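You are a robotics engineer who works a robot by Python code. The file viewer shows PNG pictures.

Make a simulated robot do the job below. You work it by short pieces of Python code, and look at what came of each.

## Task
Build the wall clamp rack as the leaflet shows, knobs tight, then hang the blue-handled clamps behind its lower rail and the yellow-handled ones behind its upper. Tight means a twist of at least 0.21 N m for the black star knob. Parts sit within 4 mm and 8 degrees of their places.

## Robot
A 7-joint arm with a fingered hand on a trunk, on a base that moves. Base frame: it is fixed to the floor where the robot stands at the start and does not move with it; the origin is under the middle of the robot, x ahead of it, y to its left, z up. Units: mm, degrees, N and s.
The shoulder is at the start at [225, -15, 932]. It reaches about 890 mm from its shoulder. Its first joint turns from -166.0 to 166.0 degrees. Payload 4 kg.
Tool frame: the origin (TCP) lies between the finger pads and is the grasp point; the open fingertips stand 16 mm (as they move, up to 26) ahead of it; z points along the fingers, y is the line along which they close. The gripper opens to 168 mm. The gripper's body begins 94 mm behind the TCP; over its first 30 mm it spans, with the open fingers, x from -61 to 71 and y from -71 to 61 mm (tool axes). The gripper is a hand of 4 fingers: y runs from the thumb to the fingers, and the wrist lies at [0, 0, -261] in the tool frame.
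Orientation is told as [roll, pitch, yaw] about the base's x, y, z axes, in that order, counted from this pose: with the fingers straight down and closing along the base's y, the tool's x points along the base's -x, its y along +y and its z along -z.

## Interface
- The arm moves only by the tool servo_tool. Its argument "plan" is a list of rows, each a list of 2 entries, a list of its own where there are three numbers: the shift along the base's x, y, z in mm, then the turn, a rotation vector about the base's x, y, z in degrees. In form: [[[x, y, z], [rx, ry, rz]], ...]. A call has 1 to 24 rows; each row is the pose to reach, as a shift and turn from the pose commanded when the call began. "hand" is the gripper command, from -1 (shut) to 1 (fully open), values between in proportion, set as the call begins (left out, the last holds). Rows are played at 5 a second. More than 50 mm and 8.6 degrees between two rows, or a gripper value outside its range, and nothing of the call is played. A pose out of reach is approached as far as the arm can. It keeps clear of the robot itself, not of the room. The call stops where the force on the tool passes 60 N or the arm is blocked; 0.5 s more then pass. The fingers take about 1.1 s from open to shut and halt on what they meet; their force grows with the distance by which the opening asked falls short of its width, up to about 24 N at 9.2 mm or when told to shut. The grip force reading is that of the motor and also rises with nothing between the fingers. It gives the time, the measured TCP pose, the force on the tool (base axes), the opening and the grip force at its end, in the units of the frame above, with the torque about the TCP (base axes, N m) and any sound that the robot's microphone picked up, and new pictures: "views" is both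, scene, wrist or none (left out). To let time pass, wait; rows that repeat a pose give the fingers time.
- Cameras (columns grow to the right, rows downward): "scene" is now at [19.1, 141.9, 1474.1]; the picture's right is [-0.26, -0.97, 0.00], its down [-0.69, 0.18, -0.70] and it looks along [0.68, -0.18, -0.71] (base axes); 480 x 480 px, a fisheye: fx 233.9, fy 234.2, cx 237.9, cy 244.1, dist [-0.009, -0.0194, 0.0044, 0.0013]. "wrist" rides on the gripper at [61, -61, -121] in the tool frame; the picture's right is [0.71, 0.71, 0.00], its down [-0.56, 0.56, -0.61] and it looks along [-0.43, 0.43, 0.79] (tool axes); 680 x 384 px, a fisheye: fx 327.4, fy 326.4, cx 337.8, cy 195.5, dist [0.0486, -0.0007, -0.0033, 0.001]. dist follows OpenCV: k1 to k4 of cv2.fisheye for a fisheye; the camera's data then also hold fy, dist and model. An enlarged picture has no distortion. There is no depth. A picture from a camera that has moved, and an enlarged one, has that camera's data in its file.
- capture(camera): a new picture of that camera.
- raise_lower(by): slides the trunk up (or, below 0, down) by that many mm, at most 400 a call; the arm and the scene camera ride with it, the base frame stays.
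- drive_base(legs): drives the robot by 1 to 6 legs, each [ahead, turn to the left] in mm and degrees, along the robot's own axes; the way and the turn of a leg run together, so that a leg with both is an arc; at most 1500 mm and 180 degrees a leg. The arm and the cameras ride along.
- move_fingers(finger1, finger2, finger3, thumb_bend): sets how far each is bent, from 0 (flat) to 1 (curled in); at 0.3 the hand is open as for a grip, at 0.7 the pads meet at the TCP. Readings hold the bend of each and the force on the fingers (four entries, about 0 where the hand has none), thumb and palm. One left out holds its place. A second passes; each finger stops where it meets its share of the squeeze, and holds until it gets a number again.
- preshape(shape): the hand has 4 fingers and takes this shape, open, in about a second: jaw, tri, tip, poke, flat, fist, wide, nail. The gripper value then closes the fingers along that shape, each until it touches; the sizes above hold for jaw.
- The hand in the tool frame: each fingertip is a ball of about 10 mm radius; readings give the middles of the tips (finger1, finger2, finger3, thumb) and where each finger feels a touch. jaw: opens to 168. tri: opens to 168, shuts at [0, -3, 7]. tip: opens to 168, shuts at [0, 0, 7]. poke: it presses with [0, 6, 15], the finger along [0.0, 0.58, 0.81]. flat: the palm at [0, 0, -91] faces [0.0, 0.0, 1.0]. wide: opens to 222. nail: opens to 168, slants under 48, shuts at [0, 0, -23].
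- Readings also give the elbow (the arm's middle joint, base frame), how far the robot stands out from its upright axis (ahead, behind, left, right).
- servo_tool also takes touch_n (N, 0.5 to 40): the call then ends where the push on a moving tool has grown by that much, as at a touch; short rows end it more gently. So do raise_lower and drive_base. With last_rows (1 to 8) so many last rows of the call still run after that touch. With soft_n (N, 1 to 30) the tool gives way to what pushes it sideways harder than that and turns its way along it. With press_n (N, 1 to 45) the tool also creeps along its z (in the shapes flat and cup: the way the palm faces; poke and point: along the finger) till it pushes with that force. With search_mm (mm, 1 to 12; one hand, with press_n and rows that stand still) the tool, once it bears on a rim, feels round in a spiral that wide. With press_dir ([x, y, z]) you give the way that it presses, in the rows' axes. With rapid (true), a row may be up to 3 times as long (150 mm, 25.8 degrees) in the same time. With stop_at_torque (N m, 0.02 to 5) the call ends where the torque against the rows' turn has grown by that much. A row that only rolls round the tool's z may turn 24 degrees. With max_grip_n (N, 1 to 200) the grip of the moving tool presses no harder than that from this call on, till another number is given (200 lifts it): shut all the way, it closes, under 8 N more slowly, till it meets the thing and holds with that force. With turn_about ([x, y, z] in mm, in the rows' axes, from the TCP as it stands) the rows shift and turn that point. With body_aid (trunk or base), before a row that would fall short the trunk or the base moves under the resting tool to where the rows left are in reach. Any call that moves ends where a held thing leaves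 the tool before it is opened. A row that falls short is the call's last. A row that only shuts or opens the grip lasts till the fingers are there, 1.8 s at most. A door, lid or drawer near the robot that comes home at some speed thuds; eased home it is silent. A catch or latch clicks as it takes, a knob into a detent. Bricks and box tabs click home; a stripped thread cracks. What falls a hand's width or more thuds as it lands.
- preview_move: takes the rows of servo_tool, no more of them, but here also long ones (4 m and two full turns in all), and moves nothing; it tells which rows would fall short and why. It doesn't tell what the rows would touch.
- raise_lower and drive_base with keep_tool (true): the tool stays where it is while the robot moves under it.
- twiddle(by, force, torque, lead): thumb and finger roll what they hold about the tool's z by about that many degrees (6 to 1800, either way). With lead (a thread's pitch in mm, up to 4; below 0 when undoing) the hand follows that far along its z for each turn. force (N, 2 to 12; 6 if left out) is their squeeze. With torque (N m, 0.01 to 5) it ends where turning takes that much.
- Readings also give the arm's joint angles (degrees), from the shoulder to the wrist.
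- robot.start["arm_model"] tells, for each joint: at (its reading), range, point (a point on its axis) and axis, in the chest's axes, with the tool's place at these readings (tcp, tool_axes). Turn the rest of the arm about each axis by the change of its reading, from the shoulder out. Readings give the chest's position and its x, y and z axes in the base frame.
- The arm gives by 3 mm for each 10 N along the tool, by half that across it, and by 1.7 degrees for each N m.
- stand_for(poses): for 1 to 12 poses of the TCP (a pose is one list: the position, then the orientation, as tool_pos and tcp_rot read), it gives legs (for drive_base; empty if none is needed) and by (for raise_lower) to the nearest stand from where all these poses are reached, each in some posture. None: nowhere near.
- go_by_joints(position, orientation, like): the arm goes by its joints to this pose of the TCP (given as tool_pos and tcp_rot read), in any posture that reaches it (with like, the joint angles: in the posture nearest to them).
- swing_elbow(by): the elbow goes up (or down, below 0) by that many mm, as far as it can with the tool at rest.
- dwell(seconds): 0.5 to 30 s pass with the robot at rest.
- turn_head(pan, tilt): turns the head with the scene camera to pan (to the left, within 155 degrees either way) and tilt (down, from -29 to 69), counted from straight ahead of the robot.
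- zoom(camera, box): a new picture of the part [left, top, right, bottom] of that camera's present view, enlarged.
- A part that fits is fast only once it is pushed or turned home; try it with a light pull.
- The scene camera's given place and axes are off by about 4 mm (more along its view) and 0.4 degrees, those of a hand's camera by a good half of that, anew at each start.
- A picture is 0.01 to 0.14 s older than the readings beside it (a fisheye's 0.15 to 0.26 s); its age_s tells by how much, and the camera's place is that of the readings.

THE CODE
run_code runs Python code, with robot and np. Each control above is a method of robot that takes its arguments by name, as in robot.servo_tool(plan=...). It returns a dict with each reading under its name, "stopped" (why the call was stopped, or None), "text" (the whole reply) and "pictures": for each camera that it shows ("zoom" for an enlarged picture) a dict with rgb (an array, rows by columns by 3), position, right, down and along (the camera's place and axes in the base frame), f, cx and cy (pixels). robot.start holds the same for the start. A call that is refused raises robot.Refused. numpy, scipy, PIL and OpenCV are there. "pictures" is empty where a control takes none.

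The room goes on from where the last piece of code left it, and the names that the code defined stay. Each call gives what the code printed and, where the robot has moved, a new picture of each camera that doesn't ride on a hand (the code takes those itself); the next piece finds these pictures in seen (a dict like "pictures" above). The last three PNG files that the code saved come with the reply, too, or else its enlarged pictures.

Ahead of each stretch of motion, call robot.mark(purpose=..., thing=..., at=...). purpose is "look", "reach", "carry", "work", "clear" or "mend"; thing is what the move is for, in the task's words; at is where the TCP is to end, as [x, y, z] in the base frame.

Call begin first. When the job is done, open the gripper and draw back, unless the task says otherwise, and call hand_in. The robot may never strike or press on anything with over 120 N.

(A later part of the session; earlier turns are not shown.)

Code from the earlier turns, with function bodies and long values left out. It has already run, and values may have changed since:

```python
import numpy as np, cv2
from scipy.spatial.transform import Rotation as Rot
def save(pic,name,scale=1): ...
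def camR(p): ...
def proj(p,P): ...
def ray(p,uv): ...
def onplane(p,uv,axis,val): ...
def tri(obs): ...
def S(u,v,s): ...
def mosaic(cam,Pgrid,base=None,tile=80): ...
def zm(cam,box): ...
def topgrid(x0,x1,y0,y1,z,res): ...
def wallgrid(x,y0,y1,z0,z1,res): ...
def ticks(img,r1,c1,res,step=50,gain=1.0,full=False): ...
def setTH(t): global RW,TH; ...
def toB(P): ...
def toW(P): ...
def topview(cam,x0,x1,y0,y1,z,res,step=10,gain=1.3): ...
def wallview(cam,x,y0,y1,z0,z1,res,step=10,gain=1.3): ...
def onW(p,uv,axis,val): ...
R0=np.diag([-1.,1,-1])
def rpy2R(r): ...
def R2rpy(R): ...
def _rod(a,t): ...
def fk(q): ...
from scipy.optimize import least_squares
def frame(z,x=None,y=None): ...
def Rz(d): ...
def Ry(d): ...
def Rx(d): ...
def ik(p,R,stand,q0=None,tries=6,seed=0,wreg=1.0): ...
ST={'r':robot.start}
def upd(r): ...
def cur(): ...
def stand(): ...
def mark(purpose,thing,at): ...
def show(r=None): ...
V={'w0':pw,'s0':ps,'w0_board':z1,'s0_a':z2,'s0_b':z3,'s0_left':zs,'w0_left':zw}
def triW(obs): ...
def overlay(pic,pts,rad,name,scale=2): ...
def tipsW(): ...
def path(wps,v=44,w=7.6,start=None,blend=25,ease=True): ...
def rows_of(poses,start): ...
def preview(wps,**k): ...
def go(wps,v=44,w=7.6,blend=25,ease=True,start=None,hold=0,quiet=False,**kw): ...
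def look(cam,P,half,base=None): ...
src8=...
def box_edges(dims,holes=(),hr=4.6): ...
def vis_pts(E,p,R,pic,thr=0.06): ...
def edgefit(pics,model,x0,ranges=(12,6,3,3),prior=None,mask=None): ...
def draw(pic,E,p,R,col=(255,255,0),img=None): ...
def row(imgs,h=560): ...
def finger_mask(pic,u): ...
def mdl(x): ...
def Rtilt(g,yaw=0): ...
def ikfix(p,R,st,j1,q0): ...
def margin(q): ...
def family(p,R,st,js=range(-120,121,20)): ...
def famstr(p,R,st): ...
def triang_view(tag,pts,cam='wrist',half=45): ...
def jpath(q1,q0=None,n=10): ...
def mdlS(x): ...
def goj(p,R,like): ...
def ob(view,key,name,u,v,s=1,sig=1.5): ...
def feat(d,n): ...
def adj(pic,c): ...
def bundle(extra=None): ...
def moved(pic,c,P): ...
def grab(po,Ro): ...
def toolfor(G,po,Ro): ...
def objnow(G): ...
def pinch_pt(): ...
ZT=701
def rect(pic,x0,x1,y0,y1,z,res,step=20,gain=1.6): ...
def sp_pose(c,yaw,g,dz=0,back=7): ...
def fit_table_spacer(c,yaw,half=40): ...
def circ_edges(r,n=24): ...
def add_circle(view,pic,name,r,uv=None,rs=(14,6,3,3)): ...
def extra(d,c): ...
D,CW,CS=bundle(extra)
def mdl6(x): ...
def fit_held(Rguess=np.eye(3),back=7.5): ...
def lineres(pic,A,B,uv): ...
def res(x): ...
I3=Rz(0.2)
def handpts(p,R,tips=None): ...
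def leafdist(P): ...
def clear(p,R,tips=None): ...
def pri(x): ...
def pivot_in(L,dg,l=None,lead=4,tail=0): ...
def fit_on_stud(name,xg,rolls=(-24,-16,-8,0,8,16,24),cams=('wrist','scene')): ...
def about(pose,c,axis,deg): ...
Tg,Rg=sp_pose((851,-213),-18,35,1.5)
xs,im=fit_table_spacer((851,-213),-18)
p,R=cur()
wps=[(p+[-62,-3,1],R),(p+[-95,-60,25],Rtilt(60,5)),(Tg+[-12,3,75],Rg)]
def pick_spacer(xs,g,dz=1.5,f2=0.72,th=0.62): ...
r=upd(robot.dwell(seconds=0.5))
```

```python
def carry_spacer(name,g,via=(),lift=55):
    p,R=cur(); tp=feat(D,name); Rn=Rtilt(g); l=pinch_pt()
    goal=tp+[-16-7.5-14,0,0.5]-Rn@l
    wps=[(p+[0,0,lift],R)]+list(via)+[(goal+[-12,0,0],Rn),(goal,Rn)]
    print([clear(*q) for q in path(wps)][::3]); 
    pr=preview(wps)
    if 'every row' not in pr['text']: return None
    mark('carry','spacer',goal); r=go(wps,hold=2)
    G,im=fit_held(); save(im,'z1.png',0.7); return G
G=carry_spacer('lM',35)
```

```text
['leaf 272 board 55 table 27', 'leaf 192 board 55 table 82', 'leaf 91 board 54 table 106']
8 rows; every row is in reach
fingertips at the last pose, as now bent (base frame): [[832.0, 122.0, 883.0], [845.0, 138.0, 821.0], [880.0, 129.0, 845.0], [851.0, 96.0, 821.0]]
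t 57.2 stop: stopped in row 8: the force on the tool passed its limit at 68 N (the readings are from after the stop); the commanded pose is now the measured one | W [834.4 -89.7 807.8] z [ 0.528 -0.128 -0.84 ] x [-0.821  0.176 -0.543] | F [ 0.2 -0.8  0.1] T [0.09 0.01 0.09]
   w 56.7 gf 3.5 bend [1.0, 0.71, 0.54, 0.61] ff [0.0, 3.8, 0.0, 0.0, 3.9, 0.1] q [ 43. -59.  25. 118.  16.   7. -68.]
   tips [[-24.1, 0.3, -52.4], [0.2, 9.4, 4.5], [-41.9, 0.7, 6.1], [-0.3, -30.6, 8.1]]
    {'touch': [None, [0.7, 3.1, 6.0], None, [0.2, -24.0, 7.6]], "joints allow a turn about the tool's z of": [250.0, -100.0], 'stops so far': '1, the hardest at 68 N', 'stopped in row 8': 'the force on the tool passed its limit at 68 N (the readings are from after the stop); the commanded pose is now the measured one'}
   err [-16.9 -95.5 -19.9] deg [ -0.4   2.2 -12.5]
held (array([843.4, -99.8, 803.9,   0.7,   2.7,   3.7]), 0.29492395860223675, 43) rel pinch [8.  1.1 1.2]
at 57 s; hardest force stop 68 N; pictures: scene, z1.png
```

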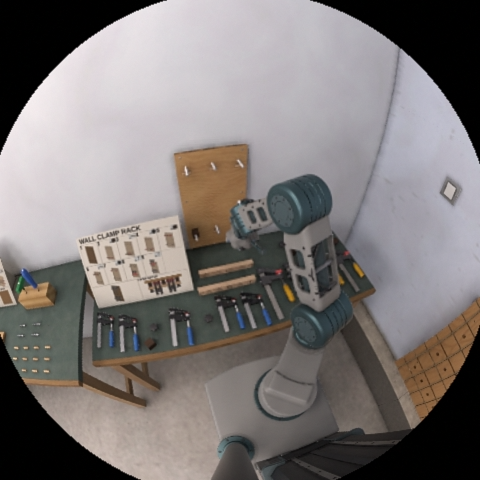

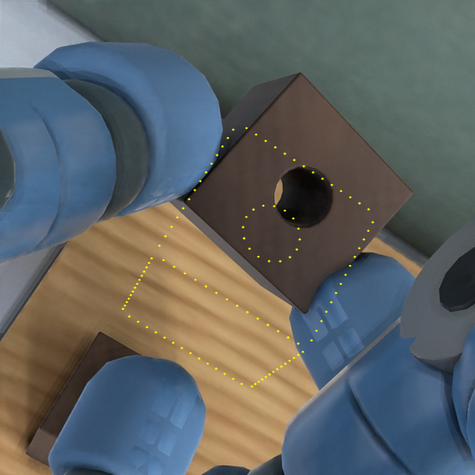

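```python
print(stand(),ST['r']['robot x, y, heading'])
def obstacles(P):
    d=[]
    for n in ['lL','lM','lR','uL','uM','uR']:
        t=feat(D,n); ax=np.clip(P[:,0],t[0],945); d.append(np.sqrt((P[:,0]-ax)**2+(P[:,1]-t[1])**2+(P[:,2]-t[2])**2)-4)
    for lo,hi in BOXES.values():
        q=np.maximum(np.array(lo)-P,P-np.array(hi)); d.append(np.linalg.norm(np.maximum(q,0),axis=1)+np.minimum(q.max(1),0))
    return np.array(d),['lL','lM','lR','uL','uM','uR']+list(BOXES)
BOXES={'spL':((908,80,806),(945,108,835)),'spR':((911,-110,806),(945,-82,835)),'railA':((696,-99,701),(717,132,729)),'railB':((778,-117,701),(799,114,729))}
def clear(p,R,tips=None,extra=None,skip=(),num=False):
    P,rad=handpts(p,R,tips)
    if extra is not None: P=np.vstack([P,p+extra[:,:3]@R.T]); rad=np.r_[rad,extra[:,3]]
    d,names=obstacles(P); d=(d-rad).min(1); o={n:v for n,v in zip(names,d) if n not in skip}
    o['leaf']=(leafdist(P)-rad).min(); o['board']=(np.where((abs(P[:,1])<135+rad)&(P[:,2]<1175+rad),945,963)-P[:,0]-rad).min(); o['table']=(P[:,2]-rad-701).min()
    if num: return o
    return ' '.join('%s %.0f'%(n,v) for n,v in sorted(o.items(),key=lambda a:a[1])[:3])
def pathclear(wps,extra=None,skip=(),tips=None,**k):
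    best={}; ps_=path(wps,**dict(k,v=10,w=1.8,ease=False))
    for i,q in enumerate(ps_):
        for n,v in clear(*q,tips=tips,extra=extra,skip=skip,num=True).items():
            if n not in best or v<best[n][0]: best[n]=(v,i/len(ps_))
    print('clear:',' '.join('%s %.0f@%.1f'%(n,*v) for n,v in sorted(best.items(),key=lambda a:a[1][0])[:5])); return best
print(clear(*cur()))
t=tipsW(); c0=(t[1]+t[3])/2; z=adj(look('wrist',c0,40),CW); best=None
for pit in (15,25,35,45):
  for yw in (-20,-10,0):
    Rg_=Rz(yw)@Ry(pit)
    x,e,n=edgefit([z],mdl6,[*(c0+Rg_@[8,0,0]),*Rot.from_matrix(Rg_).as_rotvec(degrees=True)],ranges=(40,20,10,5,3),mask=finger_mask)
    if best is None or e/n**2<best[1]/best[2]**2: best=(x,e,n)
print(best,c0); x=best[0]
s=adj(zm('scene',[180,195,270,265]),CS); im=s['rgb'].copy()
for n in ['lL','lM','lR','scBL','scBR']:
    u=proj(s,toB(feat(D,n))); cv2.circle(im,(int(u[0]),int(u[1])),4,(255,0,0),1)
save(row([draw(z,*mdl6(x)),im],640),'z1.png')
```

```text
(np.float64(180.51353423227258), np.float64(-14.548675505837704), -1.0, np.float64(1009.5)) [178.2, 11.2, 6.9]
lR -4 spR 28 board 60
(array([ 840.2, -104.9,  801.5,    7. ,   22.9,  -14.8]), 0.37881216450487587, 51) [ 835.5 -100.9  802.7]
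at 57 s; pictures: z1.png
```

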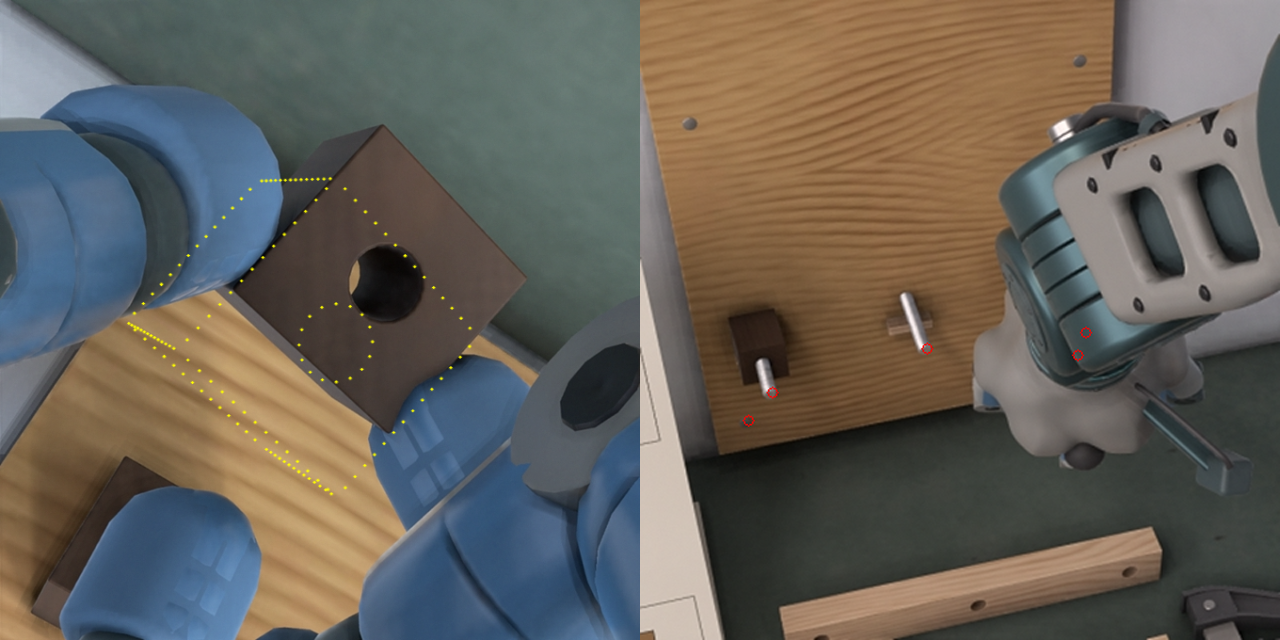

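```python
def pnp(pic,obs,x0,k=1,h=(15.85,13.85,13.85)):
    def res(x):
        _,p,R=mdl6(x); return np.concatenate([proj(pic,toB(p+R@(np.array(c)*h)))-S(u,v,k) for c,u,v in obs])
    o=least_squares(res,x0); print(o.x,np.abs(o.fun).max()); return o.x
x=pnp(z,[((-1,-1,-1),383,124),((-1,1,-1),527,280),((-1,1,1),388,432),((-1,-1,1),238,286),((1,-1,-1),326,143),((-1,0,0),387,283)],x,640/680)
x,e,n=edgefit([z],mdl6,x,ranges=(5,3,3),mask=finger_mask); print(x,e,n)
p,R=cur(); _,po,Ro=mdl6(x)
for tch in (ST['r']['touch'][1],ST['r']['touch'][3]): print('touch in spacer frame',Ro.T@(p+R@tch-po))
print('hole axis in tool',np.round(R.T@Ro[:,0],2).tolist(), 'y axis',np.round(R.T@Ro[:,1],2).tolist())
G=grab(po,Ro); print(toolfor(G,feat(D,'lM')+[-21,0,0],I3))
save(row([draw(z,*mdl6(x)),robot.capture(camera='wrist')['pictures']['wrist']['rgb']],480),'z1.png')
```

```text
[ 841.8 -100.8  788.1    8.    26.    -8.6] 2.2587391322079498
[ 839.4 -101.2  789.8    7.3   26.4   -8.9] 0.296991228818523 79
touch in spacer frame [-8.8 14.4  8.2]
touch in spacer frame [ -9.4 -12.7   9.7]
hole axis in tool [-0.5, 0.08, 0.86] y axis [-0.02, 0.99, -0.1]
(array([858.3,  10.9, 832.6]), array([[-0.5,  0.1,  0.9],
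       [-0. ,  1. , -0.1],
       [-0.9, -0.1, -0.5]]))
at 57 s; pictures: z1.png
```

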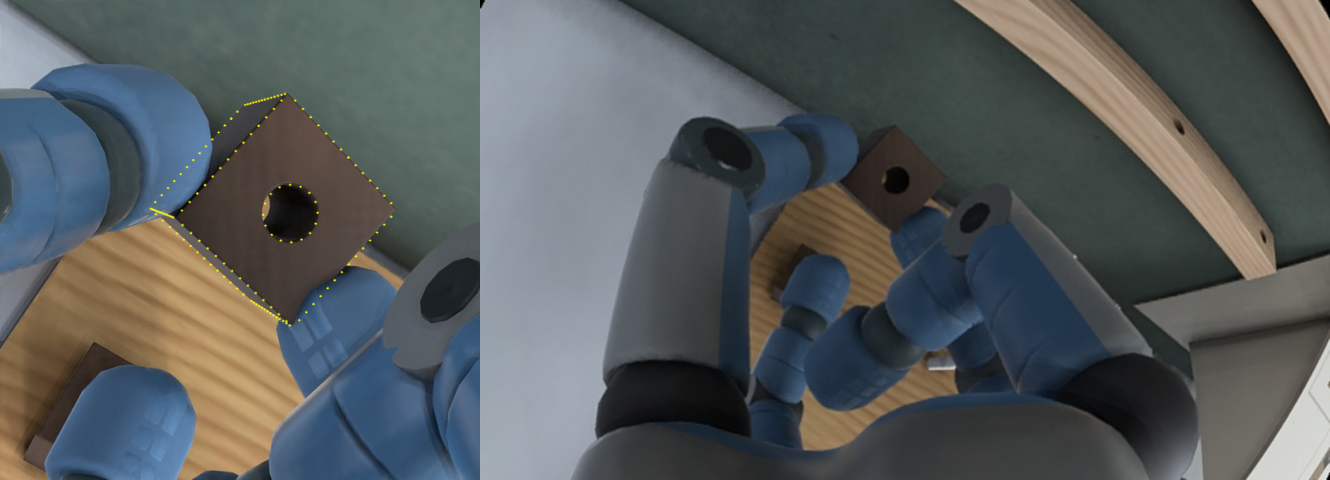

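```python
def spacer_pts(G): return np.array([[*(G[0]+G[1]@[a*9,b*7,c*7]),9] for a in(-1,1) for b in (-1,1) for c in(-1,1)])
p,R=cur(); tip=feat(D,'lM'); a0=toolfor(G,tip+[-16-22,0,0],I3)
wps=[(p+[-30,0,0],R),(a0[0]+[-28,-15,0],a0[1]),a0]
pathclear(wps,extra=spacer_pts(G),blend=14); pr=preview(wps)
mark('mend','spacer',a0[0])
r=go(wps,v=22,w=5,blend=14,hold=2)
po,Ro=objnow(G); z=adj(look('wrist',po,40),CW); x0=np.r_[po,Rot.from_matrix(Ro).as_rotvec(degrees=True)]
x,e,n=edgefit([z],mdl6,x0,ranges=(20,10,5,3),mask=finger_mask); print(x,x-x0,e,n)
w=adj(robot.capture(camera='wrist')['pictures']['wrist'],CW); im=w['rgb'].copy()
for n_ in ['lL','lM','lR','scBL','scBR','scML','scMR']:
    u=proj(w,toB(feat(D,n_))); cv2.circle(im,(int(u[0]),int(u[1])),3,(255,0,0),1)
save(row([draw(z,*mdl6(x)),im],480),'z1.png')
```

```text
clear: lR 5@0.0 lM 18@1.0 spR 38@0.0 railB 44@0.1 lL 60@1.0
7 rows; every row is in reach
fingertips at the last pose, as now bent (base frame): [[798.0, 126.0, 879.0], [835.0, 134.0, 830.0], [857.0, 130.0, 868.0], [841.0, 94.0, 832.0]]
t 59.8 stop: None | W [840.9   9.3 833. ] z [ 0.865 -0.097 -0.492] x [-0.497 -0.038 -0.867] | F [ 0.7  0.4 -0.7] T [ 0.02  0.02 -0.05]
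   w 53.1 gf 7.1 bend [1.0, 0.68, 0.55, 0.64] ff [0.0, 6.7, 0.0, 0.0, 6.8, 0.0] q [ 38. -82.  34. 130.  46. -24. -43.]
   tips [[-24.1, 0.3, -52.4], [0.0, 13.8, 6.4], [-40.9, 0.5, 6.7], [-0.3, -24.1, 7.4]]
    {'mean force': [-0.15, 0.17, -0.03], 'touch': [None, [0.2, 8.1, 6.9], None, [0.6, -19.5, 6.4]], "joints allow a turn about the tool's z of": [240.0, -130.0], 'stops so far': '1, the hardest at 68 N'}
   err [-0.4 -1.6  0.4] deg [-0.6 -0.3  0.7]
[852.4  -2.3 822.    6.    1.1  -1.6] [-2.6  0.3  0.7  6.7  1.4 -2.5] 0.8170625363961691 53
at 60 s; pictures: scene, z1.png
```

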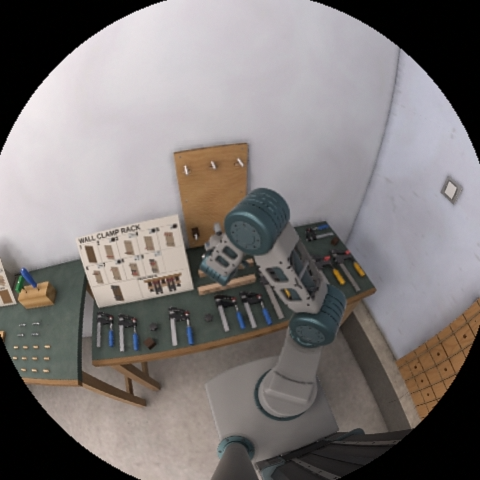

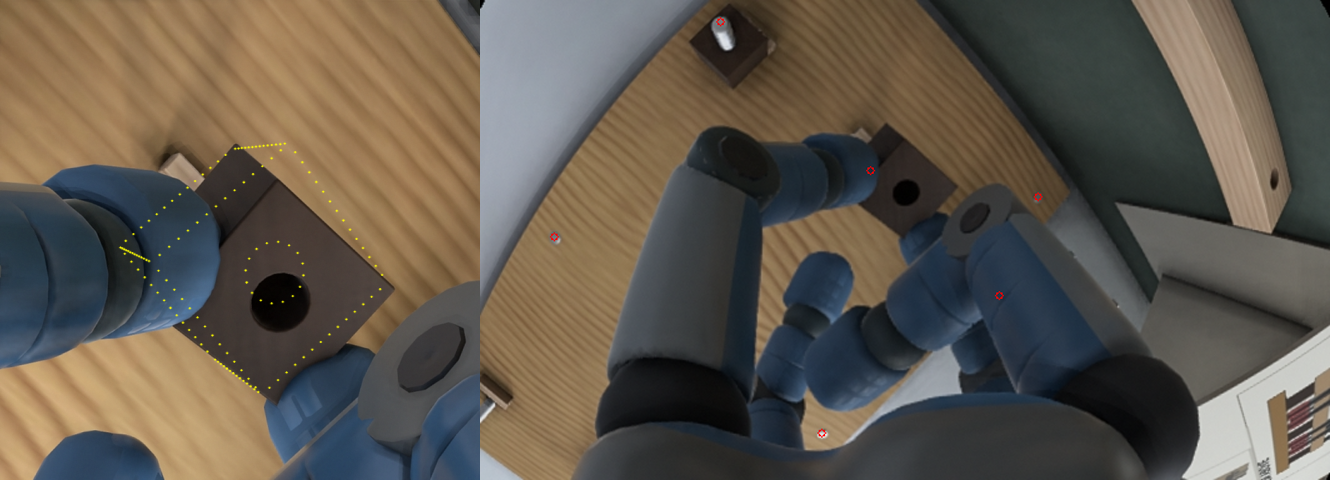

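```python
t=tipsW(); z0=z
x=pnp(z,[((-1,-1,-1),276,180),((-1,1,-1),395,289),((-1,1,1),277,403),((1,-1,-1),236,144),((-1,0,0),280,302)],x,480/680)
x,e,n=edgefit([z],mdl6,x,ranges=(6,3,3),mask=finger_mask); print(x,e,n)
p,R=cur(); _,po,Ro=mdl6(x)
for tch in (ST['r']['touch'][1],ST['r']['touch'][3]): print('touch in spacer frame',Ro.T@(p+R@tch-po))
print('hole axis in tool',np.round(R.T@Ro[:,0],2).tolist(), 'y axis',np.round(R.T@Ro[:,1],2).tolist())
def check_feats(names,half=12):
    out=[]; ims=[]
    for n_ in names:
        P=feat(D,n_); q=adj(look('wrist',P,half),CW); rr=3.95 if n_[:2]=='sc' else 3.0
        f=lambda y:(circ_edges(y[2]),np.array([P[0],y[0],y[1]]),np.eye(3)); best=None
        for d in [(0,0),(2,0),(-2,0),(0,2),(0,-2)]:
            y,e,n=edgefit([q],f,[P[1]+d[0],P[2]+d[1],rr],ranges=(20,10,5,3),prior=lambda y:[(y[2]-rr)*20])
            if best is None or (e+.1)/n**2<(best[1]+.1)/best[2]**2: best=(y,e,n)
        y=best[0]; print(n_,'off',(y[:2]-P[1:]).round(1),'r',round(y[2],2),round(best[1],2),best[2]); out.append(y[:2]-P[1:]); ims.append(draw(q,*f(y)))
    return np.array(out),ims
off,ims=check_feats(['lR','scMR','scBL','scML'])
save(row([draw(z,*mdl6(x)),np.vstack([np.hstack(ims[:2]),np.hstack(ims[2:])])],640),'z1.png')
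```

```text
[857.6   1.6 820.5  -4.6  12.9  -6.4] 5.377648802817475
[853.5   0.9 821.3  -5.3  12.4  -6.4] 0.36741784749482764 75
touch in spacer frame [-9.5 14.2  7.2]
touch in spacer frame [ -9.  -13.4   6.5]
hole axis in tool [-0.3, -0.04, 0.95] y axis [0.0, 1.0, 0.04]
lR off [0.3 0.9] r 3.05 0.51 25
scMR off [0.4 0.5] r 3.93 0.49 25
scBL off [0.9 0.1] r 3.92 0.37 25
scML off [1.  0.1] r 3.81 0.36 25
at 60 s; pictures: z1.png
```

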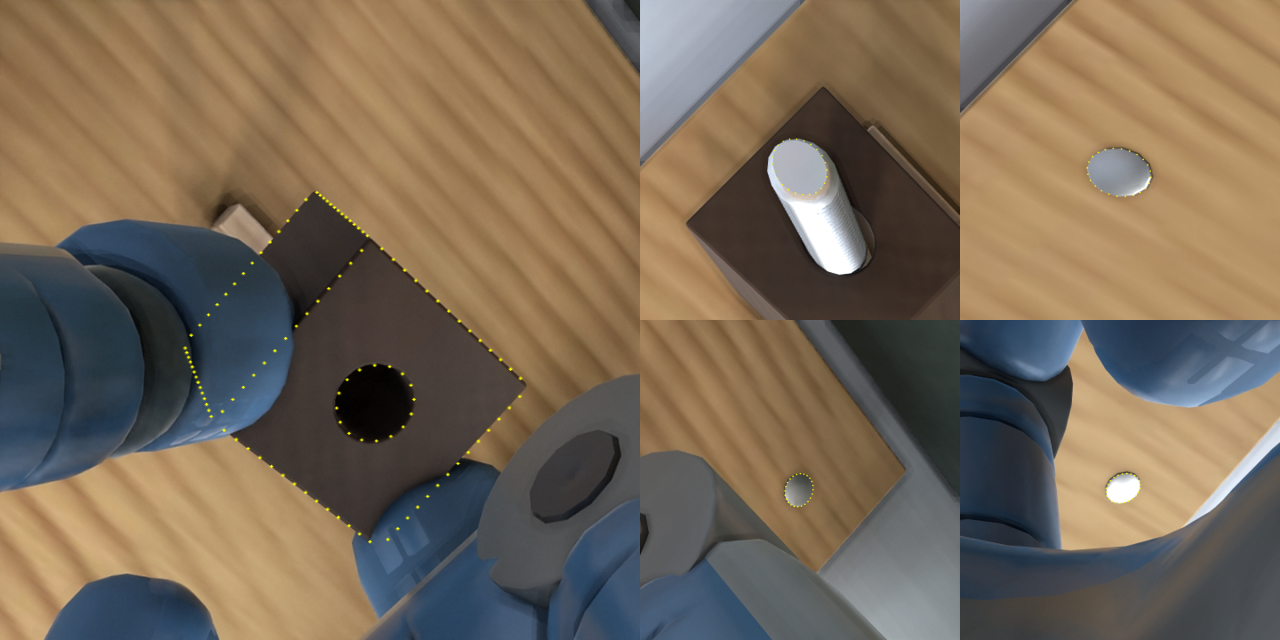

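```python
def refit(G,ranges=(14,8,4,3),multi=True):
    po,Ro=objnow(G); z=adj(look('wrist',po,40),CW); x0=np.r_[po,Rot.from_matrix(Ro).as_rotvec(degrees=True)]; best=None
    for dp in ((0,-6,6,12) if multi else (0,)):
        c=cur()[0]+cur()[1]@pinch_pt(); Q=Ry(dp); xi=np.r_[c+Q@(po-c),Rot.from_matrix(Q@Ro).as_rotvec(degrees=True)]
        x,e,n=edgefit([z],mdl6,xi,ranges=ranges,mask=finger_mask)
        if best is None or (e+.1)/n**2<(best[1]+.1)/best[2]**2: best=(x,e,n)
    x=best[0]; print('refit',x,'change',x-x0,round(best[1],2),best[2]); return grab(*mdl6(x)[1:]),draw(z,*mdl6(x)),abs(x-x0)
G=grab(po,Ro); tip=feat(D,'lM')+[0,0.6,0.5]
a1=toolfor(G,tip+[-16-5,0,0],I3); pathclear([a1],extra=spacer_pts(G))
mark('carry','spacer',toolfor(G,tip+[35,0,0],I3)[0])
r=go([a1],v=10,w=5,hold=2)
G,im,ch=refit(G); save(im,'z1.png',0.7); print(objnow(G)[0]+objnow(G)[1][:,0]*16-tip)
```

```text
clear: lM 2@0.9 board 55@0.9 lR 56@0.9 lL 56@0.9 railA 56@0.9
t 61.3 stop: None | W [855.9   6.4 829.6] z [ 0.954  0.041 -0.296] x [-0.296 -0.003 -0.955] | F [-0.2  0.3 -0.4] T [-0.02  0.02  0.02]
   w 53.1 gf 7.1 bend [1.0, 0.68, 0.55, 0.64] ff [0.0, 7.0, 0.0, 0.1, 6.9, 0.1] q [ 47. -88.  48. 126.  57. -47. -28.]
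   tips [[-24.1, 0.3, -52.4], [0.0, 13.8, 6.4], [-40.9, 0.5, 6.7], [-0.3, -24.1, 7.4]]
    {'mean force': [0.0, 0.59, 0.03], 'touch': [None, [-0.4, 8.6, 7.5], None, [-0.3, -20.1, 6.9]], "joints allow a turn about the tool's z of": [240.0, -170.0], 'stops so far': '1, the hardest at 68 N'}
   err [-0.5  1.  -0.8] deg [-0.3 -0.1 -0.2]
refit [872.8   3.4 818.8   0.    1.    6.9] change [ 1.1  2.8 -1.5  0.3  1.1  6.9] 0.07 52
[-4.5  5.7 -2.6]
at 61 s; pictures: scene, z1.png
```

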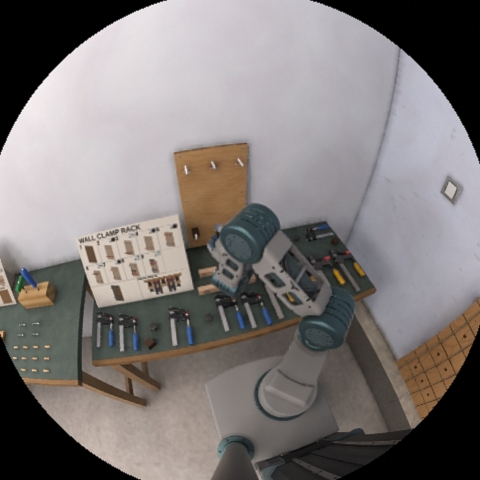

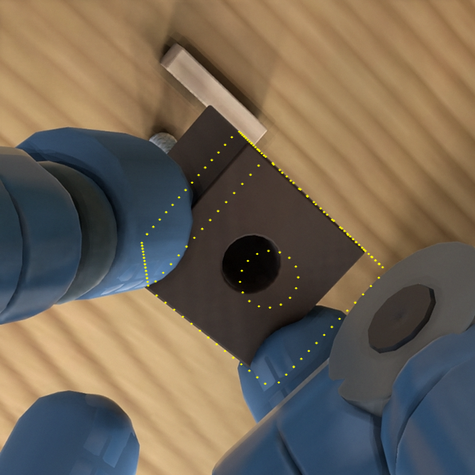

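```python
exec(src8.replace("return x,float(np.median(np.abs(o.fun))),len(o.fun)","return x,float(np.median(np.abs(o.fun))),int((np.abs(o.fun)<1.3).sum())"))
def touch_prior(model,wt=2.0):
    p,R=cur(); T=[p+R@ST['r']['touch'][i] for i in (1,3)]
    def pri(x):
        _,po,Ro=model(x); return np.array([sum((Ro.T@(q-po))[1] for q in T)*wt])
    return pri
def refit(G,ranges=(25,14,8,4,3),pitches=(0,-8,8),shifts=((0,0,0),(0,2,0),(0,-2,0),(0,0,2),(0,0,-2))):
    po,Ro=objnow(G); z=adj(look('wrist',po,40),CW); x0=np.r_[po,Rot.from_matrix(Ro).as_rotvec(degrees=True)]; best=None
    pri=touch_prior(mdl6); c=cur()[0]+cur()[1]@pinch_pt()
    for dp in pitches:
      for sh in shifts:
        Q=Ry(dp); xi=np.r_[c+Q@(po-c)+sh,Rot.from_matrix(Q@Ro).as_rotvec(degrees=True)]
        x,e,n=edgefit([z],mdl6,xi,ranges=ranges,mask=finger_mask,prior=pri)
        if best is None or n-5*e>best[2]-5*best[1]: best=(x,e,n)
    x=best[0]; print('refit',x,'change',x-x0,round(best[1],2),best[2]); return grab(*mdl6(x)[1:]),draw(z,*mdl6(x)),abs(x-x0)
Gold=(a1[1].T@(tip+[-21,0,0]-a1[0]),a1[1].T@I3)
G,im,ch=refit(Gold); save(im,'z1.png',0.7); print(objnow(G)[0]+objnow(G)[1][:,0]*16-tip)
```

```text
refit [874.2  -2.  819.2   0.3  -0.4   0.2] change [ 2.5 -2.5 -1.1  0.6 -0.3  0.2] 0.5 70
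[-3.  -1.6 -1.8]
at 61 s; pictures: z1.png
```

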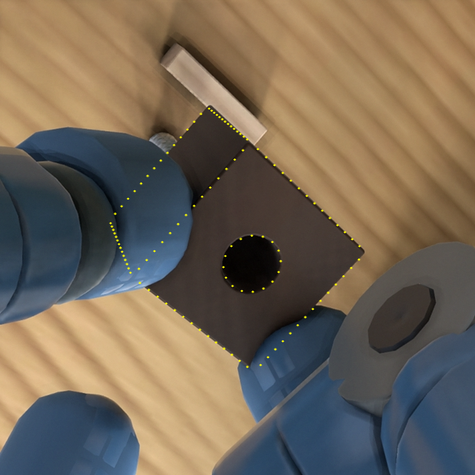

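```python
print('old',Gold[0],'new',G[0]); p,R=cur(); po,Ro=objnow(G)
for tch in (ST['r']['touch'][1],ST['r']['touch'][3]): print('touch in spacer frame',Ro.T@(p+R@tch-po))
def handview(z,res=0.12):
    p,R=z['tool']; c=toW(z['position']); ax=toW(camR(z)); P=p+R@[0,-5,10]
    u,v=np.meshgrid(np.arange(-40,40,res),np.arange(-40,40,res)); Gd=P+u[...,None]*ax[0]+v[...,None]*ax[1]
    q=proj(z,toB(Gd)); return cv2.remap(z['rgb'],q[...,0].astype('f4'),q[...,1].astype('f4'),cv2.INTER_LINEAR)
z=adj(look('wrist',po,40),CW)
a,b=handview(z0),handview(z)
print(z0['tool'][1].T@(toW(z0['position'])-z0['tool'][0]),z['tool'][1].T@(toW(z['position'])-z['tool'][0]))
save(np.dstack([a[...,0],b[...,0],b[...,0]])*2,'z1.png')
```

```text
old [ 4.2 -6.6 17.5] new [ 4.5 -9.2 20.2]
touch in spacer frame [-11.2  17.4   8.6]
touch in spacer frame [-10.8 -11.3   8.6]
[  59.2  -58.9 -121.5] [  59.6  -61.6 -119.1]
at 61 s; pictures: z1.png
```

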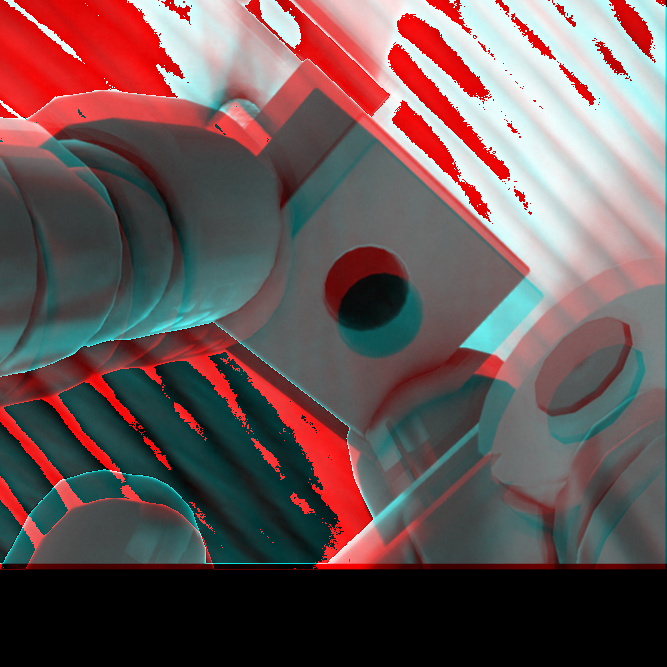

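```python
seenp=set(); L=[]
for k,v in V.items():
    if 'tool' in v and v.get('cam')=='wrist' and tuple(v['position']) not in seenp:
        seenp.add(tuple(v['position'])); p,R=v['tool']
        L.append((R.T@(toW(v['position'])-p),R.T@toW(camR(v)).T)); print(k,L[-1][0],np.round(L[-1][1].T.ravel(),4).tolist())
print(np.mean([l[0] for l in L],0),np.std([l[0] for l in L],0))
print(ST['cmd'][0],cur()[0])
w=robot.capture(camera='wrist')['pictures']['wrist']; print(toW(w['position'])-ST['cmd'][1]@[61,-61,-121])
```

```text
S2_w1 [  61.6  -58.4 -122.1] [0.7064, 0.7079, 0.0019, -0.5574, 0.5579, -0.6149, -0.4364, 0.4332, 0.7886]
w2_lR [  61.1  -58.1 -121.4] [0.7071, 0.7072, -0.0018, -0.5585, 0.5568, -0.6147, -0.4338, 0.4357, 0.7887]
w3_S2 [  61.8  -60.6 -122.6] [0.7063, 0.7078, 0.0024, -0.5581, 0.5589, -0.6132, -0.4354, 0.4318, 0.7899]
w4_S2 [  60.7  -59.7 -121.2] [0.7074, 0.7068, 0.0002, -0.5571, 0.5577, -0.6152, -0.4349, 0.435, 0.7884]
w5_S2 [  60.5  -59.4 -121.2] [0.7058, 0.7085, -0.0012, -0.5577, 0.5545, -0.6177, -0.4369, 0.4366, 0.7864]
w6_S [  60.9  -58.7 -121.4] [0.7066, 0.7076, 0.0011, -0.558, 0.5582, -0.6141, -0.4352, 0.4333, 0.7892]
w7_S [  59.   -59.2 -121.6] [0.7086, 0.7056, 0.0004, -0.5558, 0.5584, -0.6158, -0.4347, 0.4361, 0.7879]
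w8_BL [  57.8  -59.3 -120.7] [0.7083, 0.7059, 0.0002, -0.5566, 0.5584, -0.6152, -0.4344, 0.4356, 0.7884]
w9_Y1 [  60.4  -58.7 -119.9] [0.708, 0.7062, -0.0017, -0.5577, 0.5575, -0.6149, -0.4334, 0.4362, 0.7886]
w10_K3 [  59.1  -59.2 -120.3] [0.7072, 0.707, 0.0012, -0.5568, 0.5579, -0.6154, -0.4358, 0.4346, 0.7882]
[  60.3  -59.1 -121.2] [1.2 0.7 0.8]
[856.5   5.4 830.4] [855.9   6.4 829.6]
[856.8   6.4 830.3]
at 61 s; pictures: none, as the robot has not moved
```

```python
MP=np.array([60.3,-59.3,-121.1]); MR=Rot.from_matrix(np.array([l[1] for l in L])).mean().as_matrix()
def cur():
    r=ST['r']
    if ST.get('cur_of') is not r:
        w=robot.capture(camera='wrist')['pictures']['wrist']; U,_,Vt=np.linalg.svd(toW(camR(w)).T); R=U@Vt@MR.T
        ST['cur']=(toW(w['position'])-R@MP,R); ST['cur_of']=r; ST['w']=w
    return ST['cur'][0].copy(),ST['cur'][1].copy()
def show(r=None):
    r=r or ST['r']; p,R=cur()
    print('t',r['clock'],'stop:',(r['stopped'] or '-')[:70],'| W',p.round(1),'z',np.array2string(R[:,2],precision=3),'x',np.array2string(R[:,0],precision=3),'| F',toW(r['contact_force']).round(1),'T',np.array2string(toW(r['wrist_torque']),precision=2))
    print('   w',r['grip_width'],'bend',r['bend'],'ff',r['finger forces'],'q',np.round(r['joint angles']).astype(int).tolist())
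    print('   tips',r['fingertips'],'touch',r.get('touch'))
    known={'stopped','text','clock','tool_pos','tcp_rot','contact_force','wrist_torque','grip_width','gripper_force','shape','bend','finger forces','fingertips','joint angles','elbow','trunk travel left (down, up)','robot x, y, heading','stands out','chest position','chest axes','head pan, tilt','pictures','arm_model','touch',"joints allow a turn about the tool's z of",'stops so far'}
    ex={k:v for k,v in r.items() if k not in known and not k.startswith('stopped in')}
    if ex: print('   ',ex)
G,im,ch=refit(grab(po,Ro),pitches=(0,),shifts=((0,0,0),))
po,Ro=objnow(G); p,R=cur()
for tch in (ST['r']['touch'][1],ST['r']['touch'][3]): print('touch in spacer frame',Ro.T@(p+R@tch-po))
print(po+Ro[:,0]*16-tip)
a1=toolfor(G,tip+[-16-2.5,0,0],I3); a2=toolfor(G,tip+[-16+46,0,0],I3); pathclear([a2],skip=('lM',))
r=go([a1],v=4,hold=1,quiet=True); print(objnow(G)[0]-tip+[16,0,0])
r=go([a2],v=5,ease=False,touch_n=3.0); print(objnow(G)[0]-tip+[16,0,0])
```

```text
refit [874.1  -2.1 818.9   0.1   0.9   0.2] change [-0.1 -0.1 -0.3 -0.2  1.3  0. ] 0.47 63
touch in spacer frame [-10.2  15.3   8.4]
touch in spacer frame [ -9.8 -13.4   8.3]
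[-3.1 -1.6 -2.5]
clear: board 10@0.8 lL 29@0.8 lR 31@0.8 spL 32@0.8 spR 34@0.8
[-1.5  1.7 -0.1]
t 64.2 stop: stopped in row 8: the force on the tool changed by as much as was aske | W [887.8   5.9 831.5] z [ 0.958  0.041 -0.283] x [-0.283 -0.002 -0.959] | F [ 0.5 -0.2 -3.3] T [0.   0.02 0.  ]
   w 53.2 bend [1.0, 0.67, 0.55, 0.64] ff [0.0, 6.9, 0.0, 0.0, 7.1, 0.1] q [43, -79, 48, 122, 52, -48, -36]
   tips [[-24.1, 0.3, -52.4], [0.5, 14.8, 8.2], [-40.9, 0.5, 6.7], [-0.3, -24.1, 7.4]] touch [None, [-0.5, 7.4, 6.8], None, [-0.3, -20.1, 8.2]]
   err [-18.2  -0.1   0.3] deg [0.2 0.  0. ]
[27.8 -0.1  0.2]
at 64 s; pictures: scene, 351_zoom.png
```

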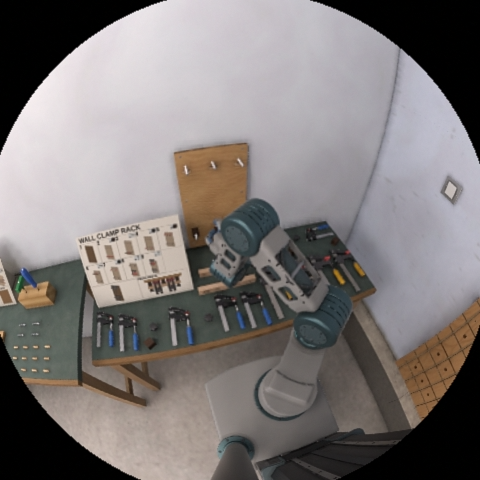

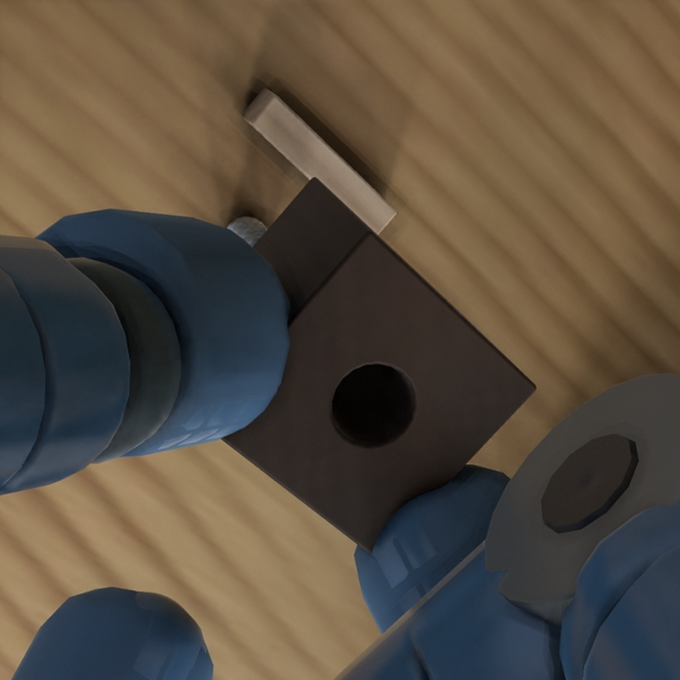

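```python
p,R=cur()
r=go([(p+[4,0,-1.5],R),(p+[19,0,-1.5],R)],v=5,ease=False,blend=0,touch_n=8.0)
p,R=cur()
mark('work','spacer',p+[4,0,0])
r=go([(p+[9,0,0],R)],v=2,ease=False,touch_n=3.0)
x,im=fit_on_stud('lM',928,rolls=(0,),cams=('wrist',)); save(im,'z1.png')
```

```text
t 65.8 stop: stopped in row 4: the force on the tool changed by as much as was aske | W [903.    9.5 829.8] z [ 0.959  0.043 -0.281] x [-0.281 -0.003 -0.96 ] | F [1.7 1.6 0.6] T [0.01 0.02 0.01]
   w 54.8 bend [1.0, 0.7, 0.55, 0.58] ff [0.0, 2.8, 0.0, 0.0, 0.8, 0.0] q [41, -75, 48, 120, 48, -49, -41]
   tips [[-24.1, 0.3, -52.4], [-0.2, 9.9, 5.2], [-40.9, 0.5, 6.7], [0.2, -32.2, 4.7]] touch [None, [0.3, 2.9, 4.8], None, [-1.2, -25.7, 5.2]]
   err [-3.8  3.6 -0.1] deg [-0.  -0.1  0.1]
t 66.8 stop: stopped in row 2: the force on the tool changed by as much as was aske | W [902.3   5.7 831.4] z [ 0.959  0.039 -0.282] x [-0.282 -0.003 -0.96 ] | F [-0.6 -0.6  0.2] T [-0.05 -0.05 -0.04]
   w 54.3 bend [1.0, 0.67, 0.55, 0.64] ff [0.0, 7.0, 0.0, 0.0, 7.5, 0.1] q [41, -74, 48, 120, 47, -49, -41]
   tips [[-24.1, 0.3, -52.4], [0.3, 13.8, 6.1], [-40.9, 0.5, 6.7], [0.5, -24.9, 8.1]] touch [None, [0.9, 7.5, 6.9], None, [-0.5, -21.1, 7.6]]
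   err [-9.7 -3.8  1.5] deg [-0.1  0.1 -0.2]
lM (array([917.3,  -3.1, 820.1,   5.8,  -0.4,   2.6]), 0.47330575777779593, 50)
at 67 s; pictures: scene, z1.png
```

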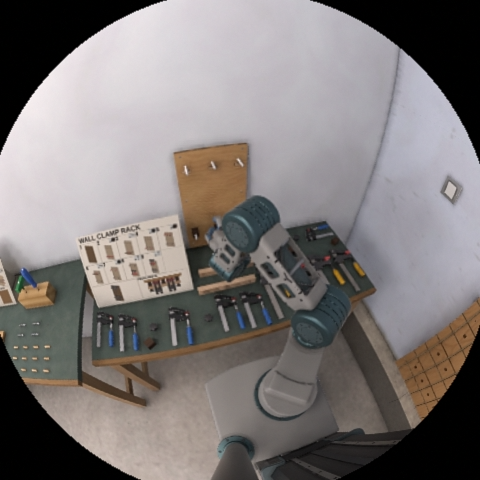

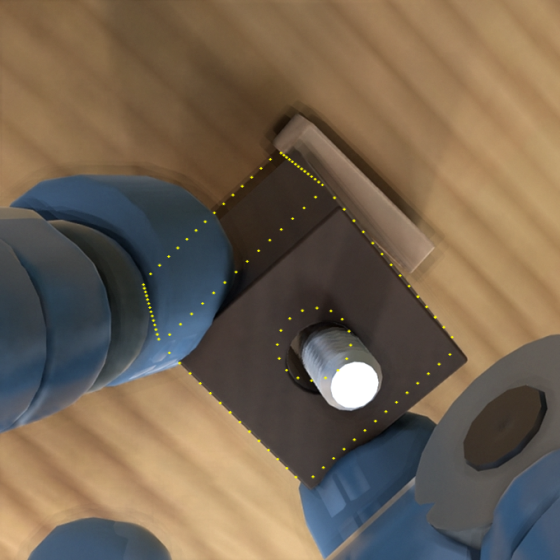

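```python
z=adj(look('wrist',(928,feat(D,'lM')[1],feat(D,'lM')[2]),40),CW)
x=pnp(z,[((-1,-1,-1),341,209),((-1,1,-1),468,359),((-1,1,1),313,483),((1,-1,-1),279,152)],[921,0,820,0,0,0],560/680)
x,e,n=edgefit([z],mdl6,x,ranges=(8,4,3),mask=finger_mask); print(x,e,n)
z2=adj(look('wrist',(938,0,804),14),CW)
k=560/680
for X in (936,938,940): print(X,[onW(z,S(u,v,k),0,X) for u,v in [(300,114),(435,250),(284,132),(415,273)]])
print(onW(z,S(275,145,k),0,944))
save(row([draw(z,*mdl6(x)),np.clip(z2['rgb']*1.5,0,255).astype('u1')],640),'z1.png')
```

```text
[920.5  -0.7 820.2   5.8   0.6  -3.3] 5.223254497157541
[916.5  -2.2 819.3   5.8   3.8  -2.1] 0.39922849851533426 62
936 [array([936. , -15.3, 799.1]), array([936. ,  15.4, 799.4]), array([936. , -15.3, 802.6]), array([936. ,  15.6, 804.1])]
938 [array([938. , -14.7, 799. ]), array([938. ,  16.3, 799.3]), array([938. , -14.8, 802.5]), array([938. ,  16.5, 804.1])]
940 [array([940. , -14.2, 798.9]), array([940. ,  17.2, 799.2]), array([940. , -14.3, 802.5]), array([940. ,  17.4, 804. ])]
[944.  -13.  804.7]
at 67 s; pictures: z1.png
```

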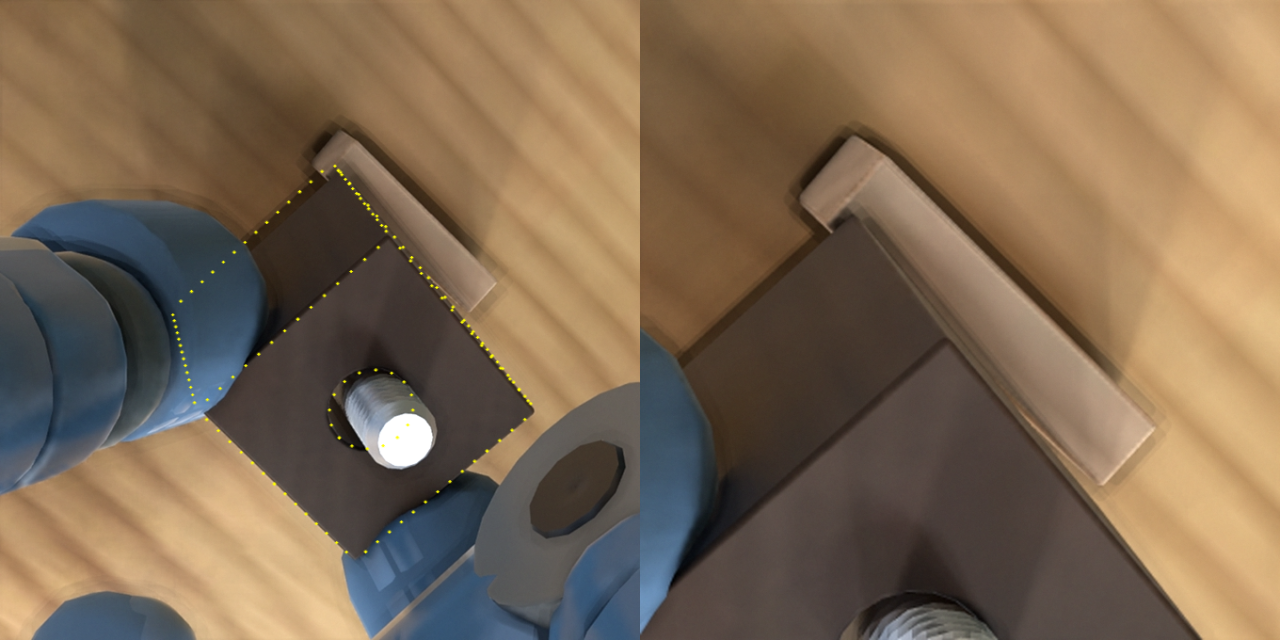

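```python
q=about(cur(),tip,I3[:,0],-5.5); q=(q[0]+[-1,0.5,0.7],q[1])
r=go([q],w=3,hold=1,quiet=True)
r=go([(q[0]+[15,0,0],q[1])],start=q,v=3,ease=False,touch_n=4.0)
z=adj(look('wrist',(928,feat(D,'lM')[1],feat(D,'lM')[2]),40),CW); save(np.clip(z['rgb']*1.4,0,255).astype('u1'),'z1.png',0.8)
```

```text
t 69.5 stop: stopped in row 5: the force on the tool changed by as much as was aske | W [913.8   6.3 831.9] z [ 0.959  0.012 -0.283] x [-0.281 -0.094 -0.955] | F [-0.7 -0.2  1.1] T [ 0.02 -0.01  0.02]
   w 53.5 bend [1.0, 0.68, 0.55, 0.63] ff [0.1, 6.7, 0.0, 0.1, 7.4, 0.0] q [38, -72, 49, 118, 48, -47, -46]
   tips [[-24.1, 0.3, -52.4], [0.3, 13.8, 6.1], [-40.9, 0.5, 6.7], [0.3, -24.9, 6.7]] touch [None, [0.7, 8.0, 7.0], None, [0.1, -20.5, 7.2]]
   err [-2.5 -0.9  0.4] deg [ 0. -0.  0.]
at 70 s; pictures: scene, z1.png
```

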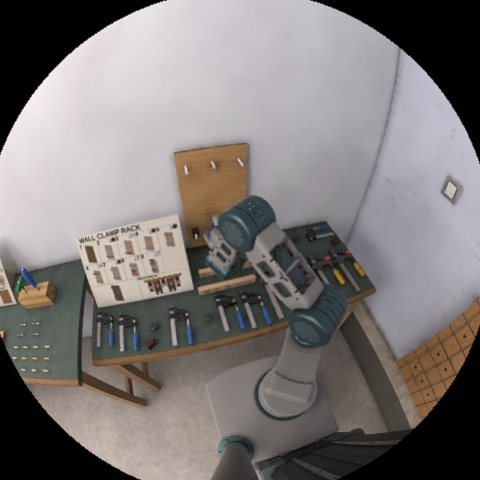

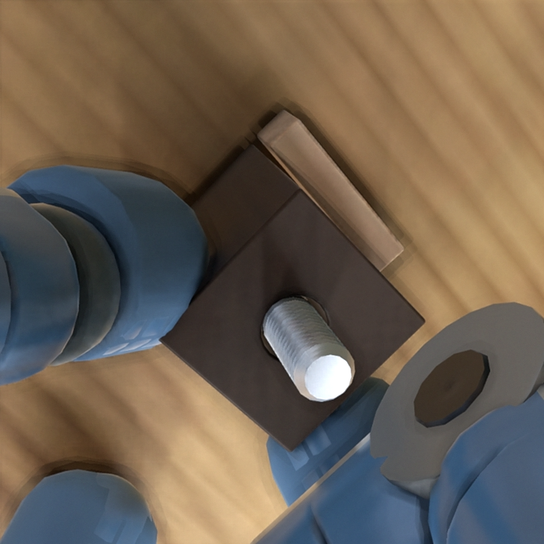

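```python
BOXES['spM']=((911,-15,806),(945,14,835))
p,R=cur(); mark('clear','spacer',p+[-55,0,0])
r=upd(robot.move_fingers(finger2=0.6,thumb_bend=0.56)); show()
def Rdiag(g,yaw=0): return Rz(yaw)@Ry(-g)@Rz(-45)@R0
railB=np.array([D['Bx'],D['By'],ZT+14]); Rr=Rdiag(18,D['Ba'])
Pp=railB+Rz(D['Ba'])@[0,-47.5,4]; Tg=Pp-7*Rr[:,2]; pre=Tg+[-8,0,70]
pathclear([(p+[-60,0,0],R)])
r=go([(p+[-60,0,0],R)],v=30)
print(Rr[:,2]); pathclear([(pre,Rr),(Tg,Rr)],tips=[[36,0,7],[0,36,7],[-36,0,7],[0,-36,7]]); preview([(pre,Rr),(Tg,Rr)])
```

```text
t 70.6 stop: - | W [913.6   8.9 830.3] z [ 0.959  0.014 -0.282] x [-0.279 -0.095 -0.956] | F [ 0.4 -0.3 -0.2] T [-0.   -0.02  0.01]
   w 60.0 bend [1.0, 0.61, 0.55, 0.56] ff [0.0, 0.0, 0.1, 0.0, 0.0, 0.1] q [38, -72, 49, 118, 48, -47, -46]
   tips [[-24.1, 0.3, -52.4], [0.1, 29.3, 6.6], [-40.9, 0.5, 6.7], [0.0, -39.9, 7.4]] touch None
    {'mean force': [-0.2, 0.06, 0.13]}
clear: spM 5@0.0 board 13@0.0 lL 15@0.0 lM 17@0.0 spL 22@0.0
t 71.8 stop: - | W [852.5   6.9 833.4] z [ 0.959  0.014 -0.282] x [-0.279 -0.095 -0.955] | F [ 0.2 -0.3 -0.9] T [ 0.05  0.   -0.02]
   w 59.5 bend [1.0, 0.6, 0.55, 0.56] ff [0.0, 0.0, 0.0, 0.0, 0.1, 0.1] q [45, -88, 49, 127, 63, -45, -28]
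   tips [[-24.1, 0.3, -52.4], [0.3, 29.5, 7.3], [-40.9, 0.5, 6.7], [0.0, -39.9, 7.4]] touch None
   err [-1.3  0.5  1.6] deg [-0.  -0.1  0.1]
[ 0.3 -0.  -1. ]
clear: table -1@1.0 railB 2@1.0 railA 8@1.0 lM 32@0.0 spM 41@0.0
13 rows; every row is in reach
fingertips at the last pose, as now bent (base frame): [[789.0, 41.0, 780.0], [806.0, 82.0, 725.0], [820.0, 33.0, 727.0], [767.0, 28.0, 710.0]]
at 72 s; pictures: scene
```

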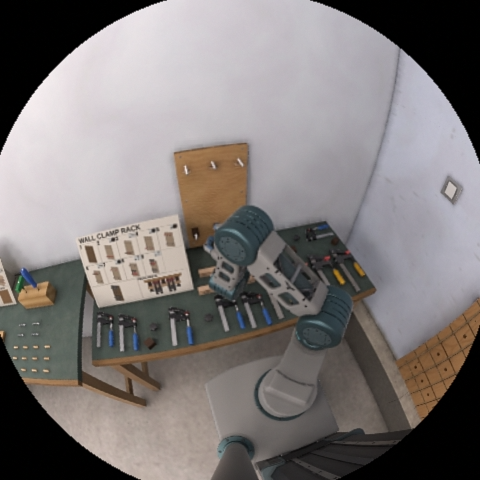

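```python
Pp=railB+Rz(D['Ba'])@[0,-47.5,5]; Tg=Pp-7*Rr[:,2]; pre=Tg+[-8,0,65]
mark('reach','rail',pre)
r=go([(pre,Rr)],hand=-0.44,hold=2)
def mdlR(x): return box_edges((19.7,229.7,27.7),[-95,0,95],4.8),np.array(x[:3]),Rot.from_rotvec(x[3:6],degrees=True).as_matrix()
def rail_views(po,Ro,ys=(-100,-45,10,100),half=32):
    out=[]
    for y in ys:
        try: out.append(adj(look('wrist',po+Ro@[0,y,0],half),CW))
        except Exception as e: print('no view',y)
    return out
pics=rail_views(railB,Rz(D['Ba']))
x0=np.r_[railB,0,0,D['Ba']]
x,e,n=edgefit(pics,mdlR,x0,ranges=(20,10,5,3,3),mask=finger_mask); print(np.round(x,2).tolist(),e,n)
save(row([draw(q,*mdlR(x)) for q in pics],380),'z1.png'); save(ST['w'],'w.png',1.2)
```

```text
t 74.8 stop: - | W [778.6 -51.1 791.4] z [ 0.306 -0.002 -0.952] x [-0.669  0.711 -0.217] | F [ 0.3 -0.1  0.2] T [0.   0.01 0.  ]
   w 45.9 bend [0.59, 0.59, 0.59, 0.59] ff [0.0, 0.0, 0.0, 0.1, 0.0, 0.0] q [42, -56, 22, 117, 5, 23, -34]
   tips [[32.3, 0.0, 5.9], [0.3, 32.5, 7.2], [-33.3, 0.2, 7.2], [0.0, -33.3, 7.3]] touch None
    {'mean force': [-0.19, -0.11, -0.34]}
   err [ 0.7 -2.3 -0.3] deg [-0.   0.2  0.1]
[787.89, -1.68, 715.46, -0.11, -0.31, -0.52] 0.4899885383983725 180
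at 75 s; pictures: scene, z1.png, w.png
```

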